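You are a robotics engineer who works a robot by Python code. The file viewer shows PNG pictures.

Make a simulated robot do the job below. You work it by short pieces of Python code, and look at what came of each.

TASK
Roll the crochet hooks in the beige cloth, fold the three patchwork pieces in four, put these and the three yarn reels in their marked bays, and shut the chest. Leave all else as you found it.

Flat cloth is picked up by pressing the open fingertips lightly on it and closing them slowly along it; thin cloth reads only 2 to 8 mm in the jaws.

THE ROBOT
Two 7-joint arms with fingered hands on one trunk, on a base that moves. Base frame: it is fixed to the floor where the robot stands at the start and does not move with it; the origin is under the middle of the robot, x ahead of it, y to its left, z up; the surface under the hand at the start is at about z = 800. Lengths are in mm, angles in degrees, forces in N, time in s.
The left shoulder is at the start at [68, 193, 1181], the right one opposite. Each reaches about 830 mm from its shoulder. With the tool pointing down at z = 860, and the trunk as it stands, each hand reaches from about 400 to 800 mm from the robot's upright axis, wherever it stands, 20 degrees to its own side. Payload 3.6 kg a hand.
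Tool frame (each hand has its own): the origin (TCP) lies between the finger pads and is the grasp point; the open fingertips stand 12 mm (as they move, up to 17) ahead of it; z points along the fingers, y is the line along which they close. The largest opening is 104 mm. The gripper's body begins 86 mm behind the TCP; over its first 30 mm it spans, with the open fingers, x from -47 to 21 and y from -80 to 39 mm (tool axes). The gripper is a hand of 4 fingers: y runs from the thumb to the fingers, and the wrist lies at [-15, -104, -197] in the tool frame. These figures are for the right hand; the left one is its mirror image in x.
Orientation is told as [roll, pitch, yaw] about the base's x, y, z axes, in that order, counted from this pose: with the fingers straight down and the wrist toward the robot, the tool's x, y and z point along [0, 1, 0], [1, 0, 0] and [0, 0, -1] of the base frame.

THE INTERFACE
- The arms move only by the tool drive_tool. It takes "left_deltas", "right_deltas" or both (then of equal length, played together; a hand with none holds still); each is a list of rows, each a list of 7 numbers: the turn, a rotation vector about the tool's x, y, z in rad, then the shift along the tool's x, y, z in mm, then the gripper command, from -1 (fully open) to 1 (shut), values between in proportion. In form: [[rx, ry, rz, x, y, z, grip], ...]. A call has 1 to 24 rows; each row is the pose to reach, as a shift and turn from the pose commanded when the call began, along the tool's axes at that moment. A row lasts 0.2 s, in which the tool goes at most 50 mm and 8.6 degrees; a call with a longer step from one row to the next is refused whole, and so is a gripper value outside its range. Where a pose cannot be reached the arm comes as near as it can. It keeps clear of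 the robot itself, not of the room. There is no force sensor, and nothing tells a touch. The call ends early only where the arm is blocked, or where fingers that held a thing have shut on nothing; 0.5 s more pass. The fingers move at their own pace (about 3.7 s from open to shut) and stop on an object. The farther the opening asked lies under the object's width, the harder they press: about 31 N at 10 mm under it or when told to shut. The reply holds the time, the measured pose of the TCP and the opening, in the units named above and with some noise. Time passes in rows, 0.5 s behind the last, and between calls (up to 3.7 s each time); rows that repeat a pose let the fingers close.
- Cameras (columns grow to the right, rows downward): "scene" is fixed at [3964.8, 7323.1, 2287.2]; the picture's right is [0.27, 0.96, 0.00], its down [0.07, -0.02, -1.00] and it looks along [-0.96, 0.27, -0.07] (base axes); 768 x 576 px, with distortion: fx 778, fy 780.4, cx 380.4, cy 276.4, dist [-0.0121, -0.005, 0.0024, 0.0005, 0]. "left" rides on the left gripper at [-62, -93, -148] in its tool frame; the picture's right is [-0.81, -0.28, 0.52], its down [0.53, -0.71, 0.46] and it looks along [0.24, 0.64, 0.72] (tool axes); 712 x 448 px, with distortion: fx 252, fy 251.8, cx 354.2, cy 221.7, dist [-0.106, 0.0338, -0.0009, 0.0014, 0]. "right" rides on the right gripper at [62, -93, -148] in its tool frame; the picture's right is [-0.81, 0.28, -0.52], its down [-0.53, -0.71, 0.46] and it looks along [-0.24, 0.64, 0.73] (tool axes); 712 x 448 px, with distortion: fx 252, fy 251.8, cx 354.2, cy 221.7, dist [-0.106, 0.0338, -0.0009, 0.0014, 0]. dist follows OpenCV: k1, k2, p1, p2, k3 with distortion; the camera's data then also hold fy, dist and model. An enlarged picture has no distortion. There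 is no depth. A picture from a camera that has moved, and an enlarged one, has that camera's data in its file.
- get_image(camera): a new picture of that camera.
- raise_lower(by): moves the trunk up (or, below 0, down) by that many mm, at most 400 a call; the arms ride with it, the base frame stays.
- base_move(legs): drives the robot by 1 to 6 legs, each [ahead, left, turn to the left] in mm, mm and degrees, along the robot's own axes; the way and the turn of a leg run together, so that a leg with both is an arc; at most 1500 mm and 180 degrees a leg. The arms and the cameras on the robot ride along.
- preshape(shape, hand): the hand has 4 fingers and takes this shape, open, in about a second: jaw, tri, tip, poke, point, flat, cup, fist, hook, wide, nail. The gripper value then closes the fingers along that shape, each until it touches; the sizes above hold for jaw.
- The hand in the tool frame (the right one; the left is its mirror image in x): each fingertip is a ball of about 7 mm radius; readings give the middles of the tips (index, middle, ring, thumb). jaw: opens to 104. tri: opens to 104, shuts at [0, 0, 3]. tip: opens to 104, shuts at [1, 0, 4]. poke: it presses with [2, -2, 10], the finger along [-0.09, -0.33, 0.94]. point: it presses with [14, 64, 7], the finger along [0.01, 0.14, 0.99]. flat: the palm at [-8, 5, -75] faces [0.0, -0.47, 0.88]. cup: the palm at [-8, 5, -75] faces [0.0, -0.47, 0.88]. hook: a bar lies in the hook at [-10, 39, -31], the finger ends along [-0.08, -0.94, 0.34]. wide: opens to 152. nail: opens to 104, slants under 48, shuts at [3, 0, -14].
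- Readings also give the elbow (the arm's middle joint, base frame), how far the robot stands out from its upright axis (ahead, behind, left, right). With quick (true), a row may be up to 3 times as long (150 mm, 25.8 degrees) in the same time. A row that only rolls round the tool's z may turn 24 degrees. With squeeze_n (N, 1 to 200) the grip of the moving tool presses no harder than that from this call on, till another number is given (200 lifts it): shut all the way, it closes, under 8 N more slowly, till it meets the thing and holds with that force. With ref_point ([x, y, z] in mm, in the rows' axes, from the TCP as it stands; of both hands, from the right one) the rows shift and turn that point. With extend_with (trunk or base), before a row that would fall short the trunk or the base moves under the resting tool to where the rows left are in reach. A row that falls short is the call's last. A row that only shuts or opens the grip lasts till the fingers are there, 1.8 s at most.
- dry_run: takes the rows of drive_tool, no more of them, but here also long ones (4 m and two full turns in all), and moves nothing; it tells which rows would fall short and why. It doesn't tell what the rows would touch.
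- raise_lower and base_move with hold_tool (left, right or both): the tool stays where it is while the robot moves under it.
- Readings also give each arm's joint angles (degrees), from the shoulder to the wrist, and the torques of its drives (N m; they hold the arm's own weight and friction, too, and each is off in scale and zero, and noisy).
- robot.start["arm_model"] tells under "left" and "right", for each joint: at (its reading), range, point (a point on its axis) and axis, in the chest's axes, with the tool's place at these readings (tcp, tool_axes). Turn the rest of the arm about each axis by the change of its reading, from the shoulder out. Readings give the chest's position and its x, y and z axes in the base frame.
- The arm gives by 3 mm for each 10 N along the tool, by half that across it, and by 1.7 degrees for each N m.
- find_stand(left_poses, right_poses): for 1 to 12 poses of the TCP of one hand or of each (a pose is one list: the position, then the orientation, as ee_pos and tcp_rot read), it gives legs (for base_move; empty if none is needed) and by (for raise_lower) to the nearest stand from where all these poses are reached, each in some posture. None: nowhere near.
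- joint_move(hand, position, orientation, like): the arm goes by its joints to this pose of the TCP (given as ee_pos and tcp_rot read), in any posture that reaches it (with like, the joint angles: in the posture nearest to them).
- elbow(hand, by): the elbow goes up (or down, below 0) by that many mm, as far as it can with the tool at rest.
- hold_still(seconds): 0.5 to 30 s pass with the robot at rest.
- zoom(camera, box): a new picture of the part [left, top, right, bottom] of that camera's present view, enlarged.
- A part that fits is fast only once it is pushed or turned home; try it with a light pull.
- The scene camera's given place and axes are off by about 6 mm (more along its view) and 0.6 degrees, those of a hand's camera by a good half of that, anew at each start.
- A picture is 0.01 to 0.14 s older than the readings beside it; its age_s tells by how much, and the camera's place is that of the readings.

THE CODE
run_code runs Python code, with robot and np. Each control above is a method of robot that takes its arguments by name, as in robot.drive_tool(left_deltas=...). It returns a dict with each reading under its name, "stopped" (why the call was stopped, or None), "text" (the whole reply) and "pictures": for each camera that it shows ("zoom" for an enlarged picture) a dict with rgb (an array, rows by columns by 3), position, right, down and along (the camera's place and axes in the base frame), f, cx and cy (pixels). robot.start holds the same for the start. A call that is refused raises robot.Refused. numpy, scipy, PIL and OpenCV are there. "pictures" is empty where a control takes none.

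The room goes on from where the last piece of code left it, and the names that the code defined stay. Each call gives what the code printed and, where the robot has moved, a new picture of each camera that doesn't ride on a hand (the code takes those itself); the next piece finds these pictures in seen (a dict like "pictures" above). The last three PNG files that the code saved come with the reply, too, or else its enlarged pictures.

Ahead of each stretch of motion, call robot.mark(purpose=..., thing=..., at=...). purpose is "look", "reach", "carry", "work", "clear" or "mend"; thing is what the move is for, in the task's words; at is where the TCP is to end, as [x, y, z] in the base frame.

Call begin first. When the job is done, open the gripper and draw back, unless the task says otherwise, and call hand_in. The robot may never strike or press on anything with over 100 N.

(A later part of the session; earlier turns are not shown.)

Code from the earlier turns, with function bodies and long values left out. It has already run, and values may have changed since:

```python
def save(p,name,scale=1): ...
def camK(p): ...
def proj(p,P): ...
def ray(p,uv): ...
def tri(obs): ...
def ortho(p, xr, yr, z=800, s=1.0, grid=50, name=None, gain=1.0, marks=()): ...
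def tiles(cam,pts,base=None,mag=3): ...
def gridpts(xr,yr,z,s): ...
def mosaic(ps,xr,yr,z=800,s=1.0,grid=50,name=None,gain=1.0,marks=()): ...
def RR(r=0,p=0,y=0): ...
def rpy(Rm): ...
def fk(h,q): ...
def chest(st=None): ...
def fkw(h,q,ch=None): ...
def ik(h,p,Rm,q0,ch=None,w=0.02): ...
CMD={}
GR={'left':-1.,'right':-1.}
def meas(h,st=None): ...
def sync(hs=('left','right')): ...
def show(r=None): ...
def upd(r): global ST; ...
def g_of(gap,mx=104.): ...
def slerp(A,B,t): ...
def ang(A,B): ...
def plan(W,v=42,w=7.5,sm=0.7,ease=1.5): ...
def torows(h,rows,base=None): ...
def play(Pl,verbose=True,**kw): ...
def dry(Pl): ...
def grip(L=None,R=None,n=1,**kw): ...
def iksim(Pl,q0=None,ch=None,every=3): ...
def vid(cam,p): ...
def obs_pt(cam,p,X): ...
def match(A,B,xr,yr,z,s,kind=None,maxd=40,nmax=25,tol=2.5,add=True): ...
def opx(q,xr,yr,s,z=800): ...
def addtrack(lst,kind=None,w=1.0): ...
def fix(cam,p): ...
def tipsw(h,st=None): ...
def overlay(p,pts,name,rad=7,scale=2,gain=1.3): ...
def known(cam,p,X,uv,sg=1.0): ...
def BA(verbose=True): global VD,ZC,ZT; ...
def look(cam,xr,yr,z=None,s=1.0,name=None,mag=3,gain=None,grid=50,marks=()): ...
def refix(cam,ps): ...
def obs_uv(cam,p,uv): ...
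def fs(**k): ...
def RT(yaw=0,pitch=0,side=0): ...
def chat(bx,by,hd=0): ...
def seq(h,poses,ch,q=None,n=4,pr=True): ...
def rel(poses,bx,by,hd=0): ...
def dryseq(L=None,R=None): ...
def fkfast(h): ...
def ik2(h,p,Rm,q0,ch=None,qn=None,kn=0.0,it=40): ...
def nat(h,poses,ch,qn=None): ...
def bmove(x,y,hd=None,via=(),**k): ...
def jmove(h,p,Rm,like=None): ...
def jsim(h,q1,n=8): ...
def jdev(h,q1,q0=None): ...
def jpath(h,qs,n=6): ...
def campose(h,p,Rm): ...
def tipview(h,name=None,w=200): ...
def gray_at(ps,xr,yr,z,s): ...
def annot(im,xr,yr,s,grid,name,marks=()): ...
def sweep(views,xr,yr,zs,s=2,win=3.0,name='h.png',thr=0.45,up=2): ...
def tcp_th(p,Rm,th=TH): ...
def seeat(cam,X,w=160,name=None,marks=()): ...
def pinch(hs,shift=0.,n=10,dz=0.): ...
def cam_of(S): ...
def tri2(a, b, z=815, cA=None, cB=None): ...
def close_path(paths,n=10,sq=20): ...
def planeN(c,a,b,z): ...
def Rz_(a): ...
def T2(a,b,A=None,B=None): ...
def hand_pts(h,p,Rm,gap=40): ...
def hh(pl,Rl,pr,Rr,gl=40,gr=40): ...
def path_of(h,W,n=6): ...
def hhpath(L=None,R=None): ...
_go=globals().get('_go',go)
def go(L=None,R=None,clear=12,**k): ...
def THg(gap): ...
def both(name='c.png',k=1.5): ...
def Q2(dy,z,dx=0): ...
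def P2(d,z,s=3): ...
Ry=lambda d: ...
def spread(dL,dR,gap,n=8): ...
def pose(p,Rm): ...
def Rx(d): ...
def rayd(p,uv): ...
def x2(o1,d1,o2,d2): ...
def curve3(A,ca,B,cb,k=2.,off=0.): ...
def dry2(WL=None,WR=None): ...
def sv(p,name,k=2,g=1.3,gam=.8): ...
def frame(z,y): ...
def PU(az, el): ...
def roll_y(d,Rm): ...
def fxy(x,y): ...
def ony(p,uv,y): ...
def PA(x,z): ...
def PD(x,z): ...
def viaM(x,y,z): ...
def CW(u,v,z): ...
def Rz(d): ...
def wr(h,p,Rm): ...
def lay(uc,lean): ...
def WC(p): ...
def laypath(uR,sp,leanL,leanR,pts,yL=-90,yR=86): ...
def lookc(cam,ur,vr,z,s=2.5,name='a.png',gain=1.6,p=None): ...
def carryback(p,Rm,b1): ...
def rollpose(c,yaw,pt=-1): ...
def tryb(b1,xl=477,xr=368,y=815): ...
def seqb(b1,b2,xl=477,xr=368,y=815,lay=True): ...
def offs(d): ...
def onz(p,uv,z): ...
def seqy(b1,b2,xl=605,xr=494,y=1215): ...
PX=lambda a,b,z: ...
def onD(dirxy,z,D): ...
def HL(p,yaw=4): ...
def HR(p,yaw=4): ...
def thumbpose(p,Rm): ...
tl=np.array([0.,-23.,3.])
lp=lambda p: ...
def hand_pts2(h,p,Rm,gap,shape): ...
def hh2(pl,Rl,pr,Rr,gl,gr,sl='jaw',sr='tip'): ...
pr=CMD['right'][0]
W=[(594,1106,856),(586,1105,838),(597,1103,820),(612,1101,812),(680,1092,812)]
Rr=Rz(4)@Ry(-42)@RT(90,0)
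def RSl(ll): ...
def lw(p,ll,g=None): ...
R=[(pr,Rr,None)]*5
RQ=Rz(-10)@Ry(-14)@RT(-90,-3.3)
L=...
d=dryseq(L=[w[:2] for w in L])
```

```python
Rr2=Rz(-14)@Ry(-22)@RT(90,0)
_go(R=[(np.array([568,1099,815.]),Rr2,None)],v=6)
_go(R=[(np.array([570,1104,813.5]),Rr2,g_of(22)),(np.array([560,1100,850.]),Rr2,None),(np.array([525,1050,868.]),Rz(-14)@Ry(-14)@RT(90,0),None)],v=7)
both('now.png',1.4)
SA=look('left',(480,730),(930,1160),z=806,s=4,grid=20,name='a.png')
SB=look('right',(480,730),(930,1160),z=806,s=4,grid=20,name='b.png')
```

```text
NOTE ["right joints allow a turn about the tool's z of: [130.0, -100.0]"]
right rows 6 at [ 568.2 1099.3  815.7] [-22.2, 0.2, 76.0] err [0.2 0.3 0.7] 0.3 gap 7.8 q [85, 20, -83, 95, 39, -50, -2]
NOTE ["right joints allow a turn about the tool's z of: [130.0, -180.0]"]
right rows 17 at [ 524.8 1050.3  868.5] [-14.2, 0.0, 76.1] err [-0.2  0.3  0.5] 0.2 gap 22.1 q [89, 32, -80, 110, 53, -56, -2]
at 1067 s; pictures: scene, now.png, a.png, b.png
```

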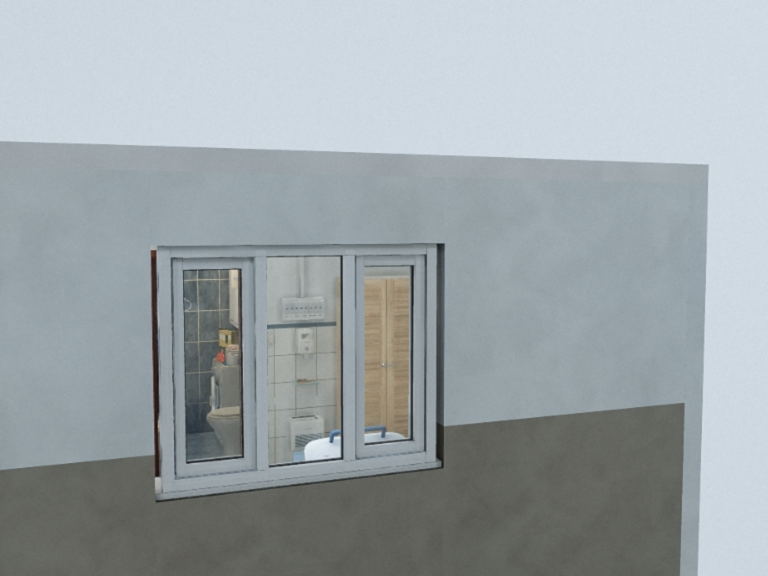

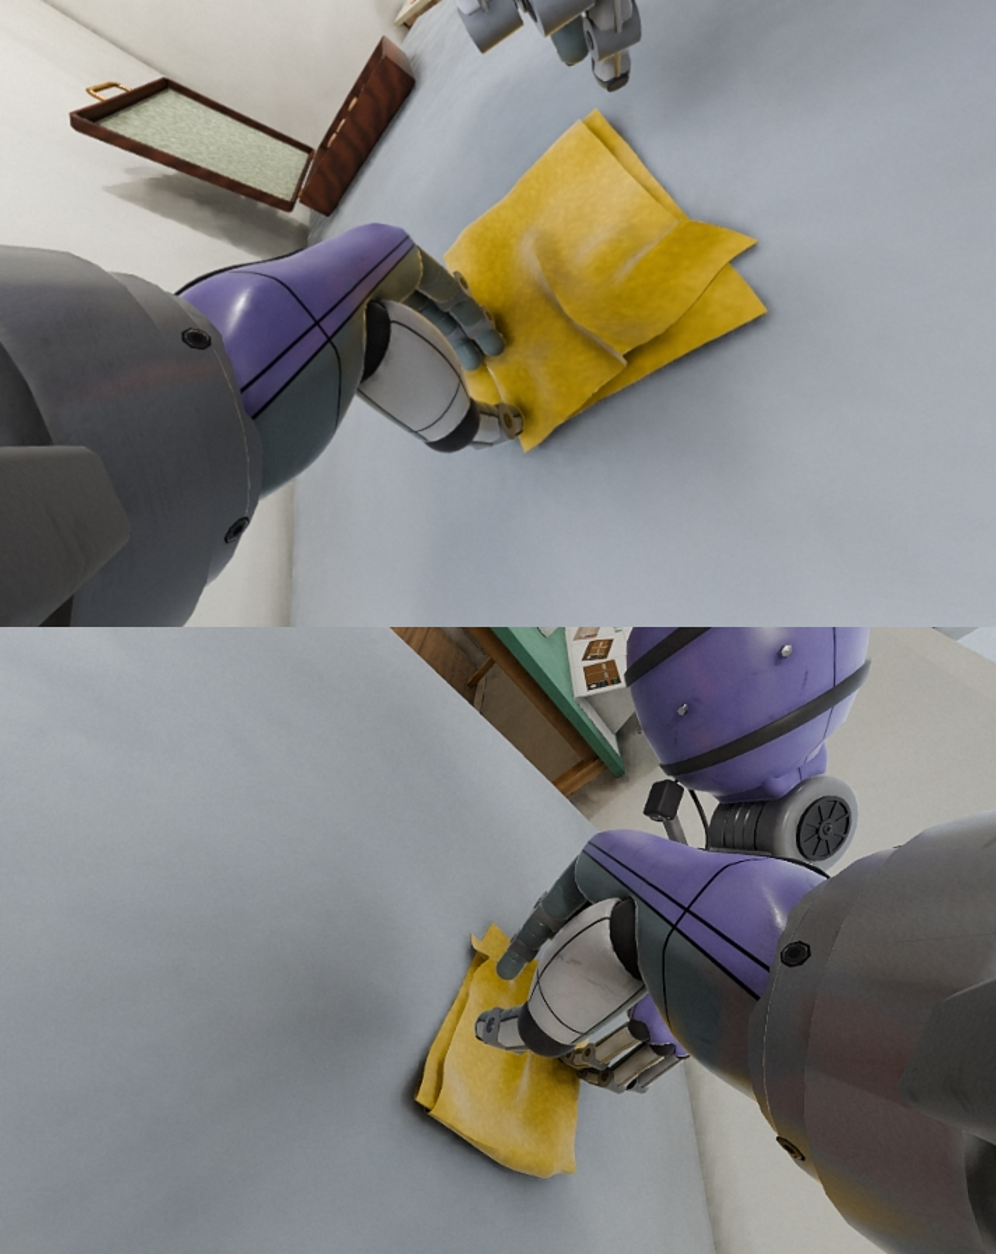

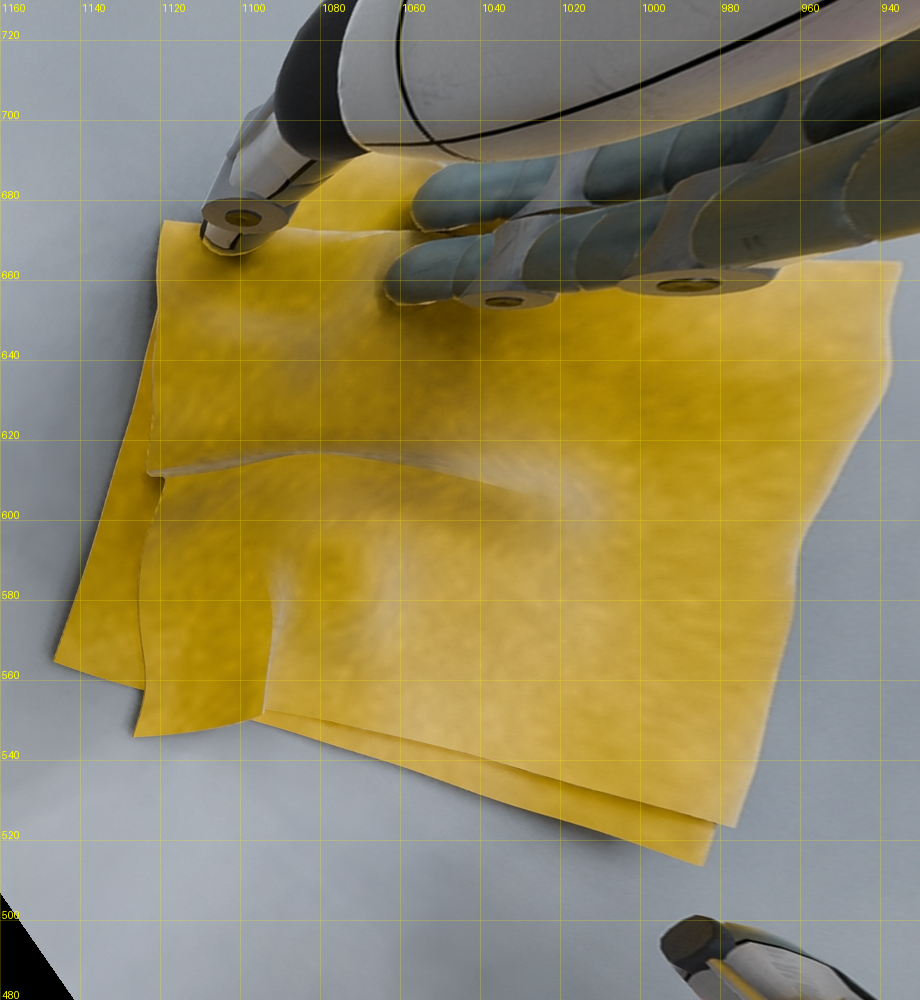

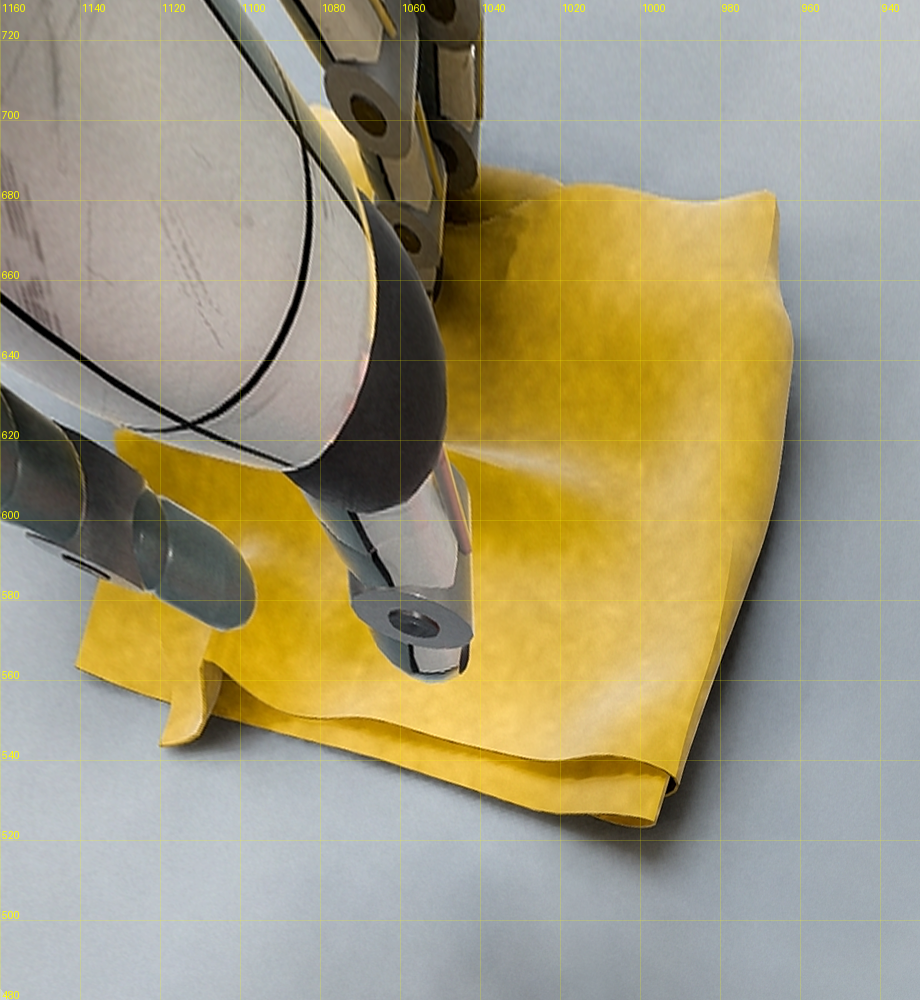

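```python
th=-11; ex=np.array([np.cos(np.radians(th)),np.sin(np.radians(th)),0]); ey=np.array([-ex[1],ex[0],0])
RL2=Rz(th)@Ry(-14)@RT(-90,-3.3); RR2=Rz(th)@Ry(-16)@RT(90,-5)
robot.mark(purpose='reach',thing='the folded yellow patchwork piece',at=[632,965,810])
pl=CMD['left'][0]; pr=CMD['right'][0]
L=[(pl+np.array([-2,-4,32]),RL2,None),(np.array([636,970,852.]),RL2,g_of(34)),(np.array([632.5,965,838.]),RL2,None)]
R=[(pr+np.array([-8,-10,4]),CMD['right'][1],None),(np.array([500,1005,872.]),RR2,None),(np.array([497,1000,866.]),RR2,None)]
print([round(hh2(a[0],a[1],b[0],b[1],34,22)) for a,b in zip(L,R)])
d=dryseq(L=[w[:2] for w in L]+[(np.array([632.5,965,810.]),RL2)],R=[w[:2] for w in R]+[R[-1][:2]])
if 'every row is in reach' in d['text']:
    go(L=L,R=R,v=20)
    A=seeat('left',np.array([600,975,812.]),w=330,name='a.png'); B=seeat('right',np.array([580,975,812.]),w=260,name='b.png')
    SA=look('left',(480,730),(930,1160),z=815,s=4,grid=20,name='c.png')
```

```text
[68, 39, 36]
every row is in reach
NOTE ["left joints allow a turn about the tool's z of: [40.0, -60.0]", "right joints allow a turn about the tool's z of: [150.0, -170.0]"]
left rows 10 at [632.8 965.7 837.8] [14.1, -2.9, -101.5] err [ 0.3  0.7 -0.2] 0.4 gap 29.7 q [89, 16, -70, 64, 92, -58, -71]
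right rows 10 at [ 497.5 1000.4  866. ] [-16.1, -4.9, 80.5] err [0.5 0.4 0. ] 0.2 gap 22.1 q [84, 46, -79, 120, 56, -46, -10]
at 1069 s; pictures: scene, a.png, b.png, c.png
```

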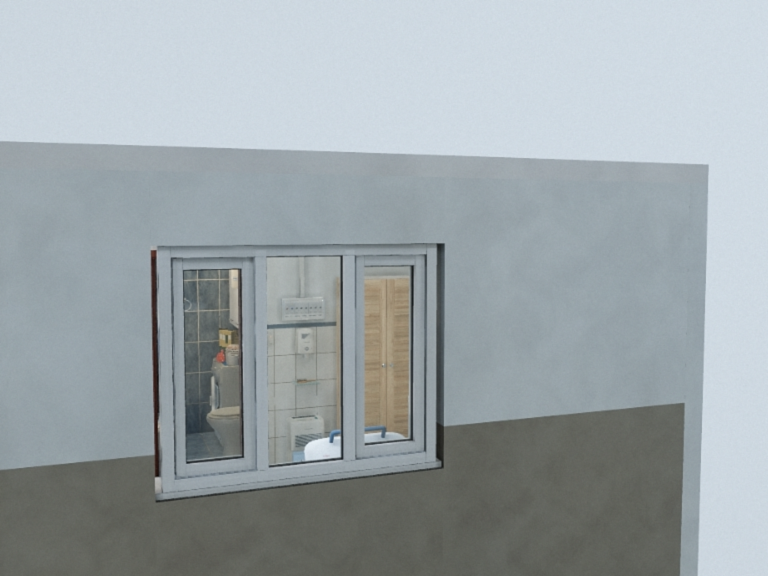

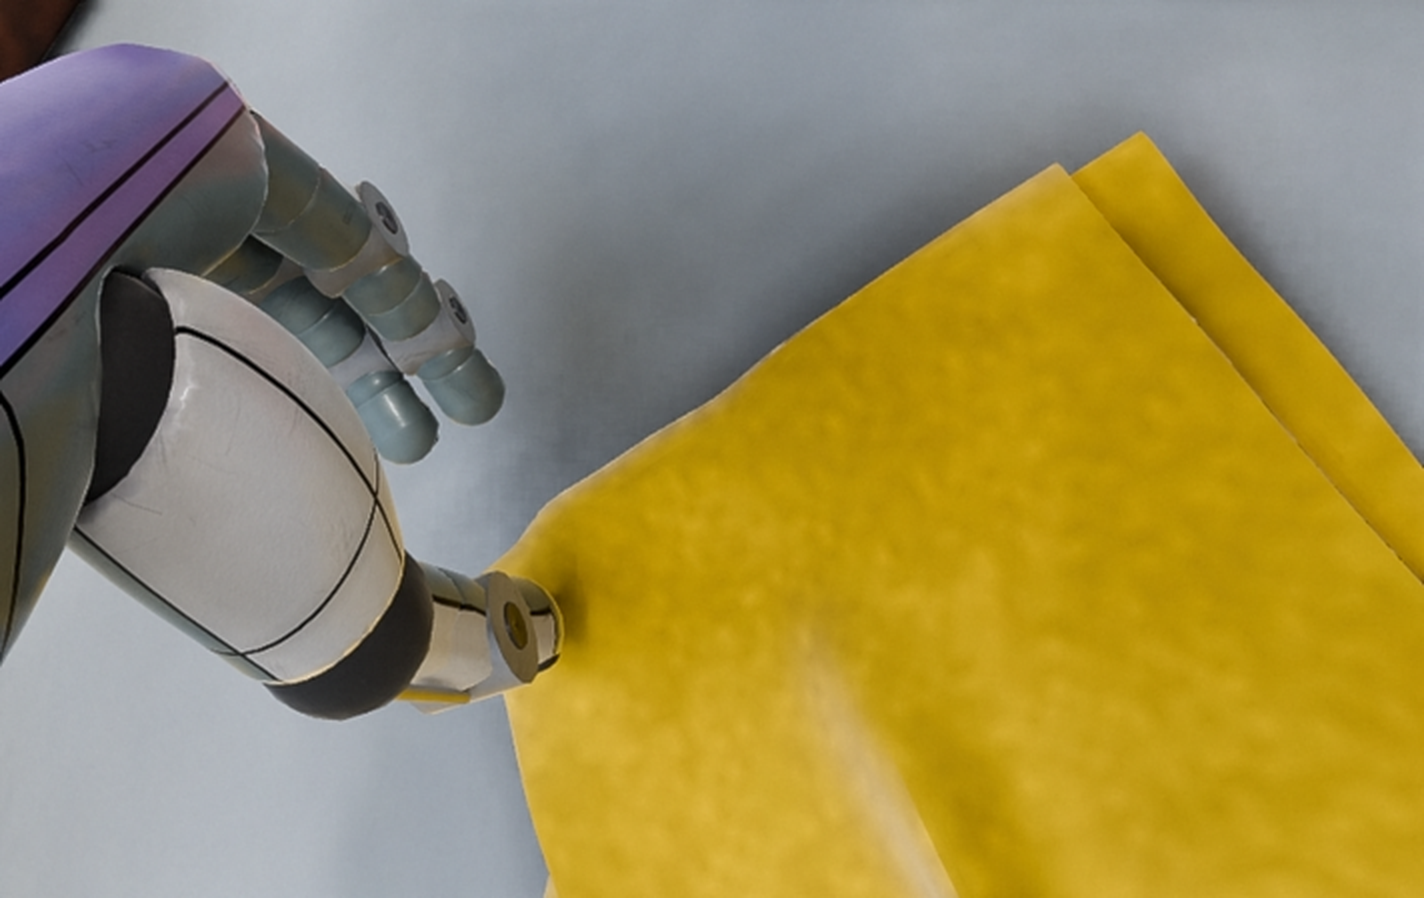

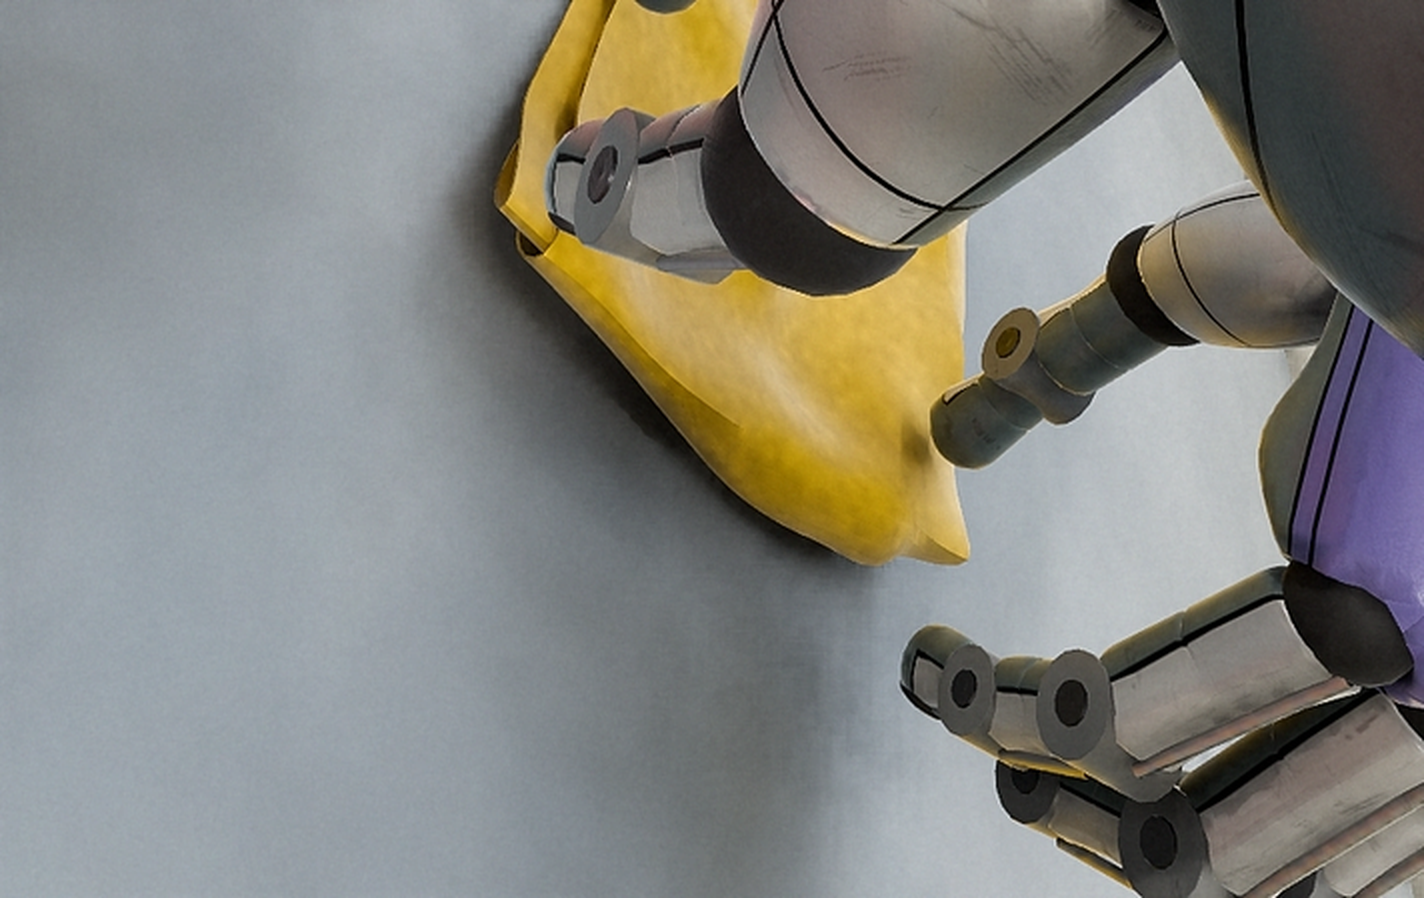

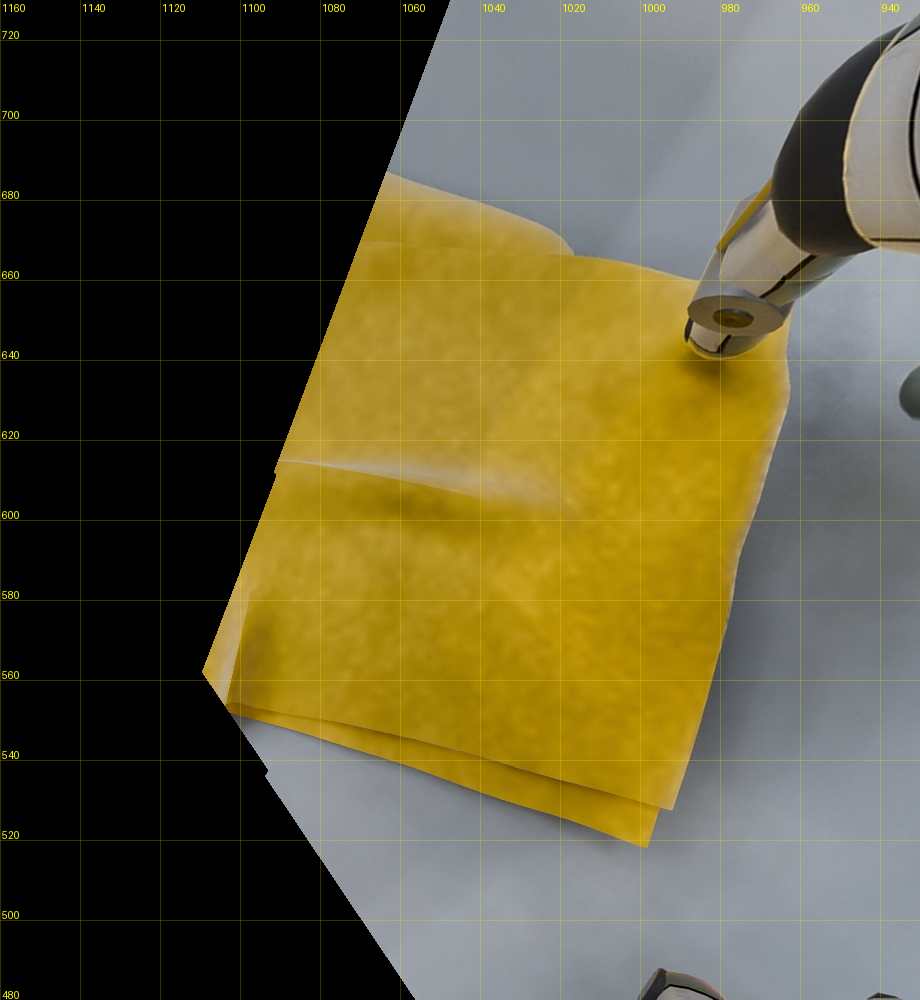

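```python
th=-15; ex=np.array([np.cos(np.radians(th)),np.sin(np.radians(th)),0]); ey=np.array([-ex[1],ex[0],0])
RL2=Rz(th)@Ry(-14)@RT(-90,-3.3)
p0=np.array([628.5,967,810.3])
go(L=[(p0,RL2,None)],v=9)
print(tipsw('left').round(1))
close_path({'left':(p0+16*ey+np.array([0,0,.3]),None)},n=10,sq=18)
A=seeat('left',np.array([600,985,812.]),w=330,name='a.png'); B=seeat('right',np.array([580,985,812.]),w=260,name='b.png')
```

```text
NOTE ["left joints allow a turn about the tool's z of: [30.0, -60.0]"]
left rows 5 at [628.2 966.8 814.4] [14.3, -3.0, -105.8] err [-0.3 -0.2  4.1] 0.3 gap 31.1 q [87, 14, -69, 59, 94, -59, -80]
[[616.7 944.9 811.1]
 [632.9 940.5 814.9]
 [647.5 936.5 822. ]
 [637.4 990.1 809.6]]
left [632.1, 981.9, 812.5] gap 9.7 [[-5.5, 9.7, 3.5], [10.7, 10.3, 3.2], [27.8, 7.9, -0.3], [-0.4, -5.7, -0.1]]
at 1073 s; pictures: scene, a.png, b.png
```

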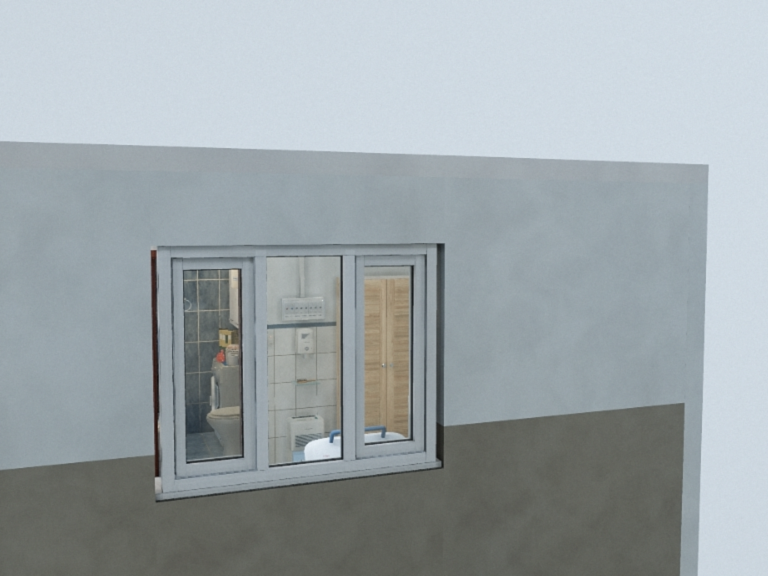

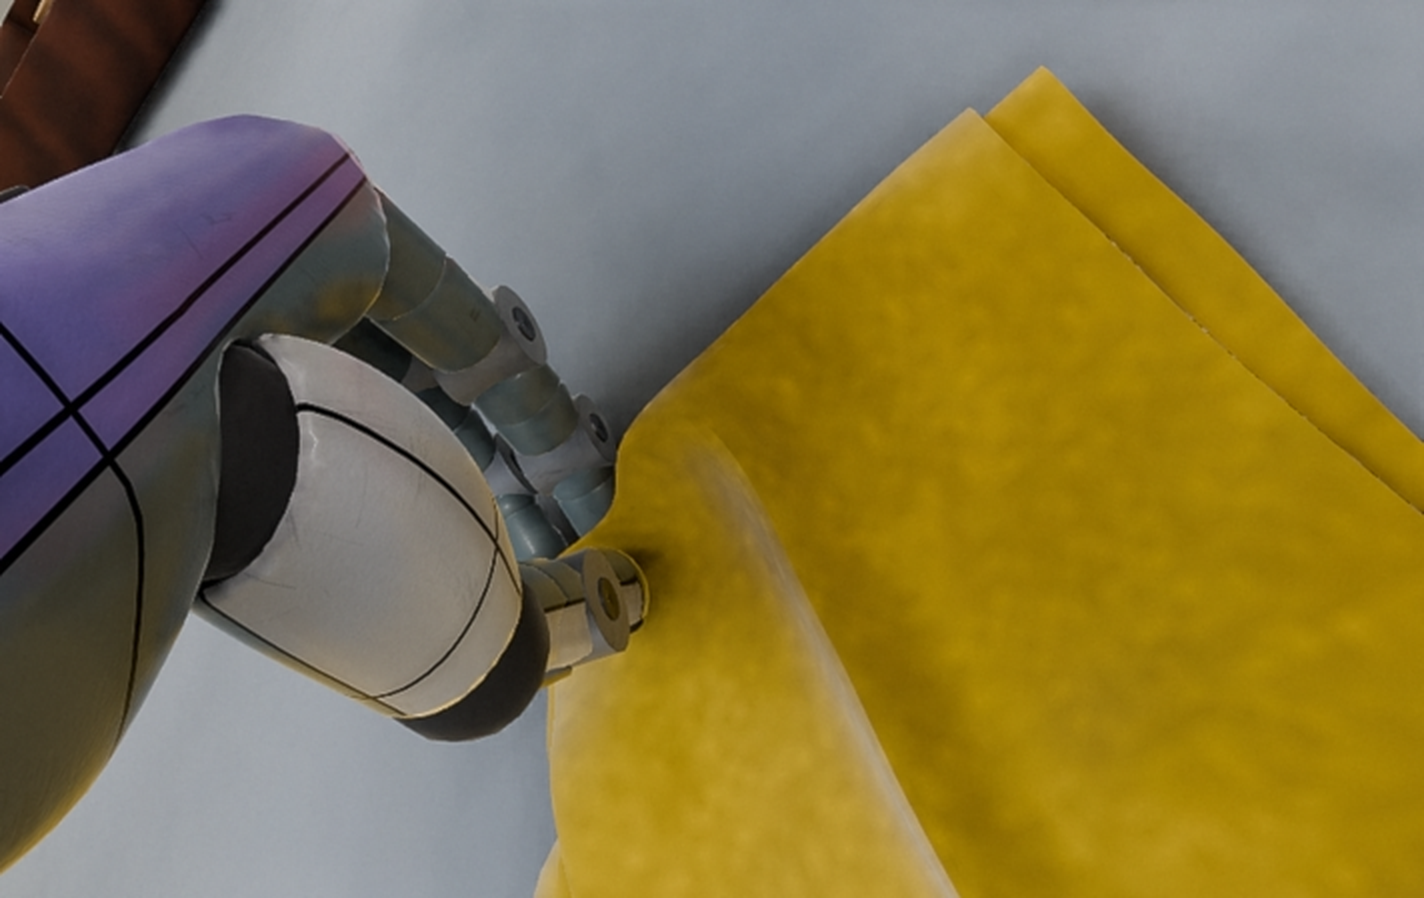

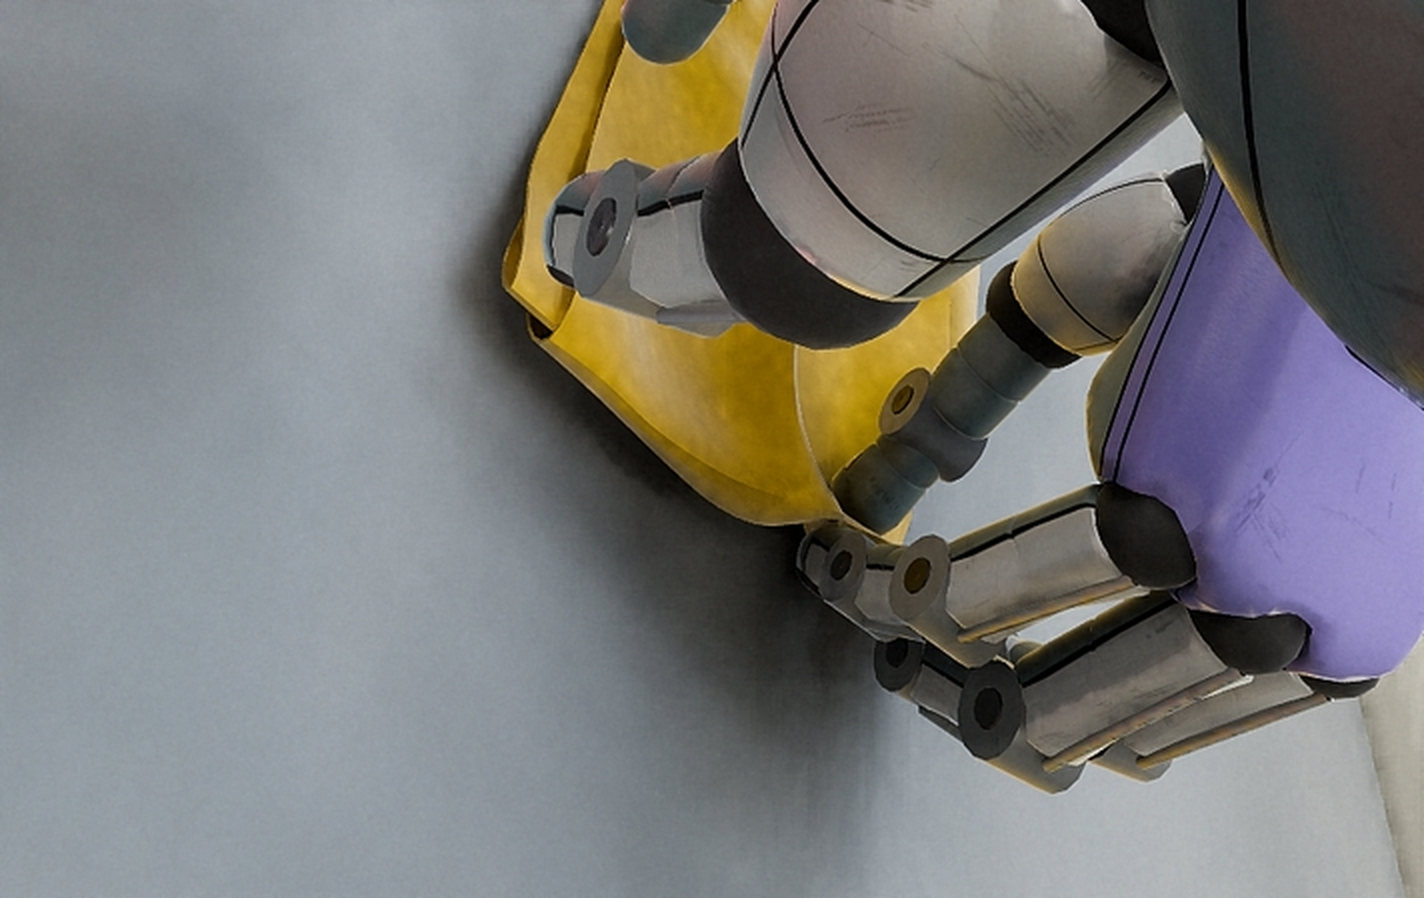

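```python
show()
print(th, ex, ey)
both('now.png',1.4)
```

```text
t 1073.2 stopped None base [52.7, 1022.0, -0.7] chest [102.0, 1020.5, 1193.8] bow 26.7
  left [632.1, 981.9, 812.5] [14.1, -3.5, -105.8] gap 9.7 jaw q [86.5, 14.8, -67.7, 58.0, 94.8, -60.4, -82.2] elb [395.0, 1264.0, 1039.0]
  right [497.0, 1000.2, 866.3] [-16.1, -4.8, 80.5] gap 22.1 tip q [84.5, 45.5, -79.0, 119.9, 55.4, -46.5, -10.0] elb [322.0, 623.0, 1062.0]
-15 [ 0.96592583 -0.25881905  0.        ] [0.25881905 0.96592583 0.        ]
at 1073 s; pictures: now.png
```

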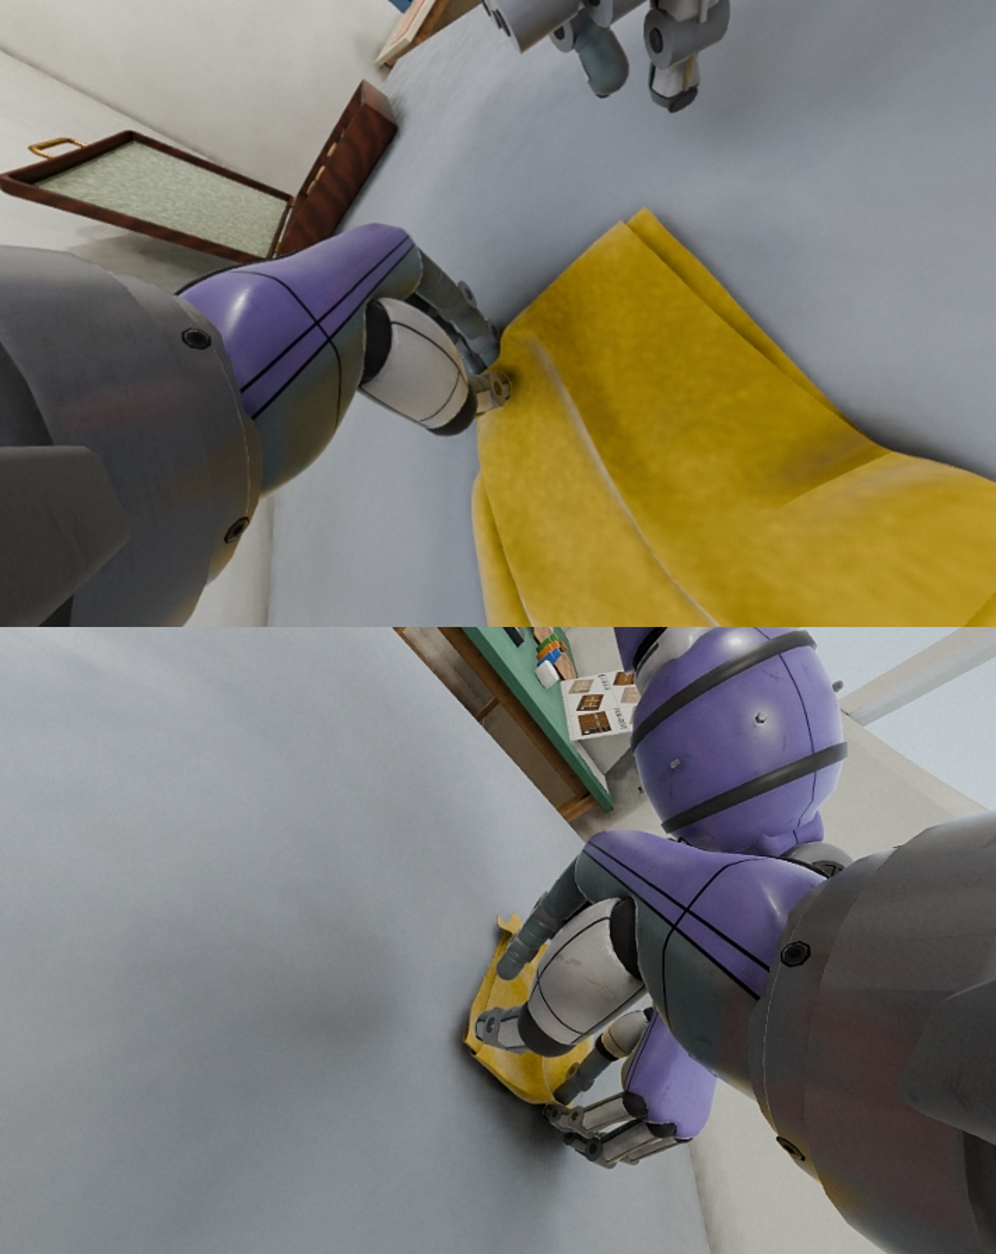

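```python
pL=CMD['left'][0].copy()
RL3=Rz(-15)@Ry(-8)@RT(-90,-3.3)
p1=pL+np.array([0,0,55])+12*ey
print(hh2(p1,RL3,*CMD['right'],1,GR['right']))
r=dryseq(L=[(p1,RL3)])
z=seeat('left',pL,w=200,name='a.png'); z2=seeat('right',pL,w=200,name='b.png')
```

```text
(L=None, R=None, v=42, w=7.5, sm=0.7, ease=1.5, test=False, **kw)
75.3565028214638
every row is in reach
at 1073 s; pictures: scene, a.png, b.png
```

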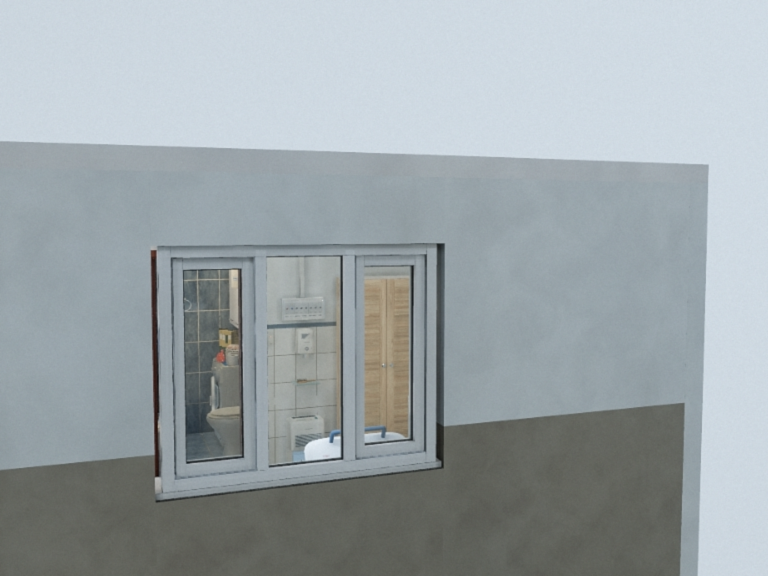

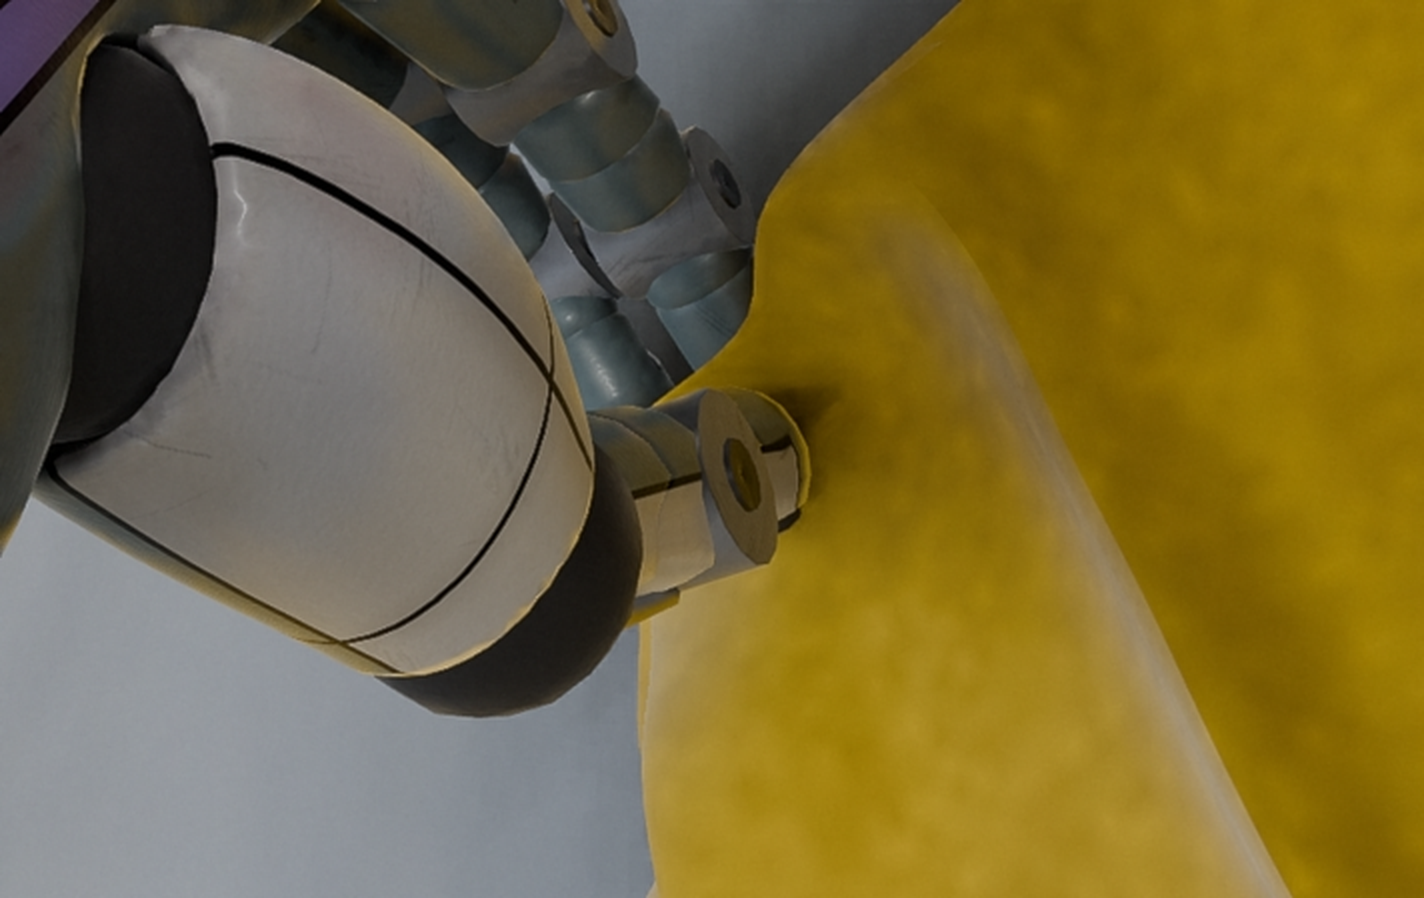

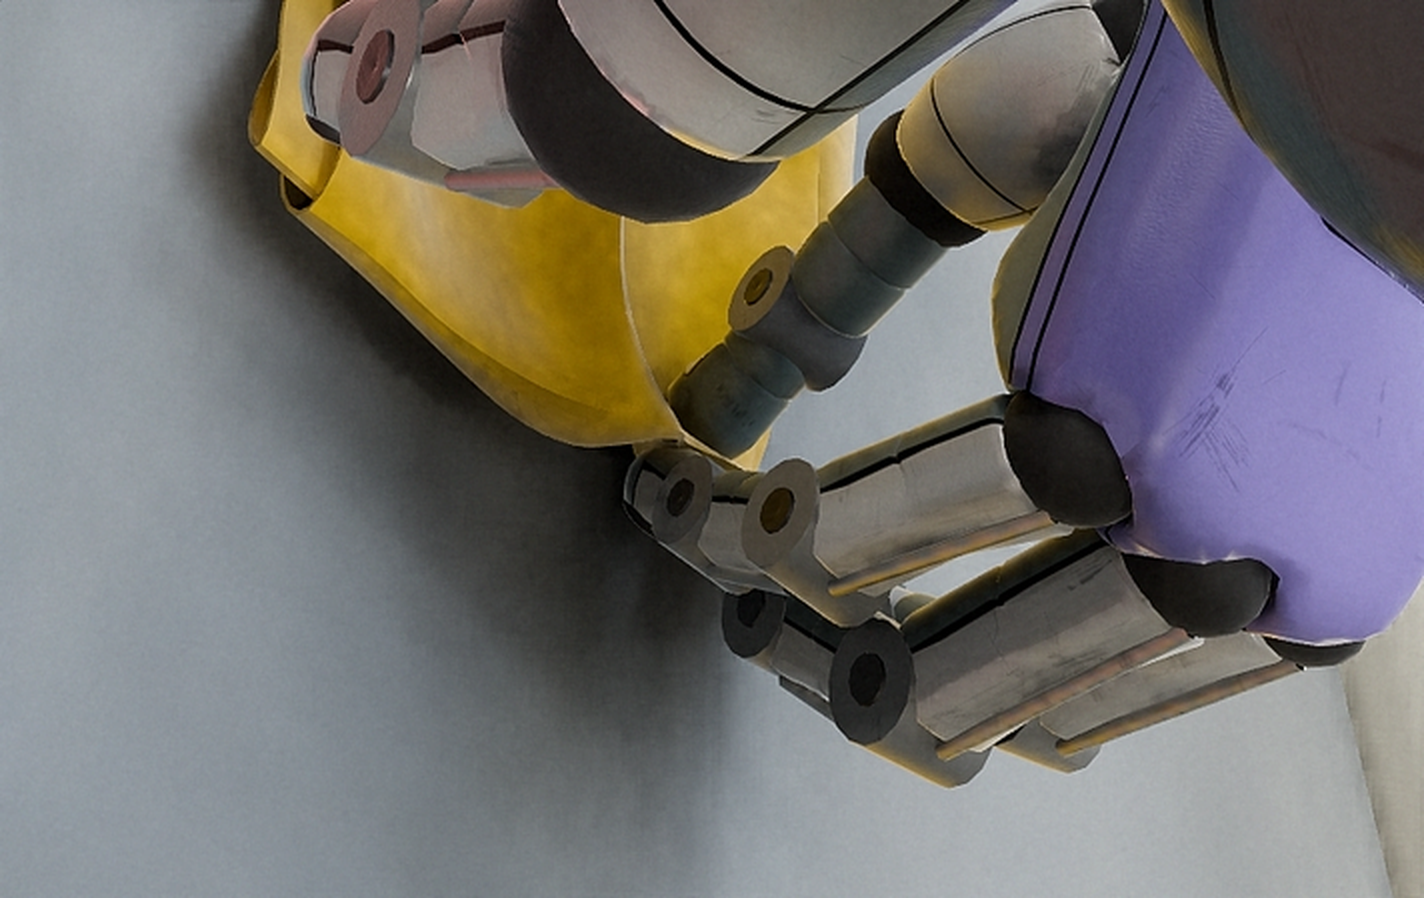

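```python
robot.mark(purpose='carry',thing='yellow patchwork piece',at=[float(x) for x in p1])
go(L=[(p1,RL3,None)],v=12)
show()
NC=np.array([530,1000,840.])
zl=seeat('left',NC,w=260,name='a.png'); zr=seeat('right',(NC+p1)/2,w=260,name='b.png'); both('now.png',1.4)
```

```text
NOTE ["left joints allow a turn about the tool's z of: [30.0, -150.0]"]
left rows 7 at [635.6 994.6 865.7] [8.2, -3.0, -105.4] err [-0.1  0.6  0.1] 0.3 gap 5.7 q [92, 14, -66, 56, 97, -70, -77]
t 1075.0 stopped None base [52.7, 1022.0, -0.7] chest [102.5, 1020.6, 1193.8] bow 26.8
  left [635.6, 994.6, 865.7] [8.2, -3.0, -105.4] gap 5.7 jaw q [92.5, 14.5, -66.0, 56.5, 97.1, -70.3, -77.0] elb [409.0, 1263.0, 1069.0]
  right [497.2, 1000.3, 866.2] [-16.1, -4.8, 80.5] gap 22.1 tip q [84.5, 45.5, -78.9, 119.9, 55.4, -46.5, -10.0] elb [322.0, 623.0, 1062.0]
at 1075 s; pictures: scene, a.png, b.png, now.png
```

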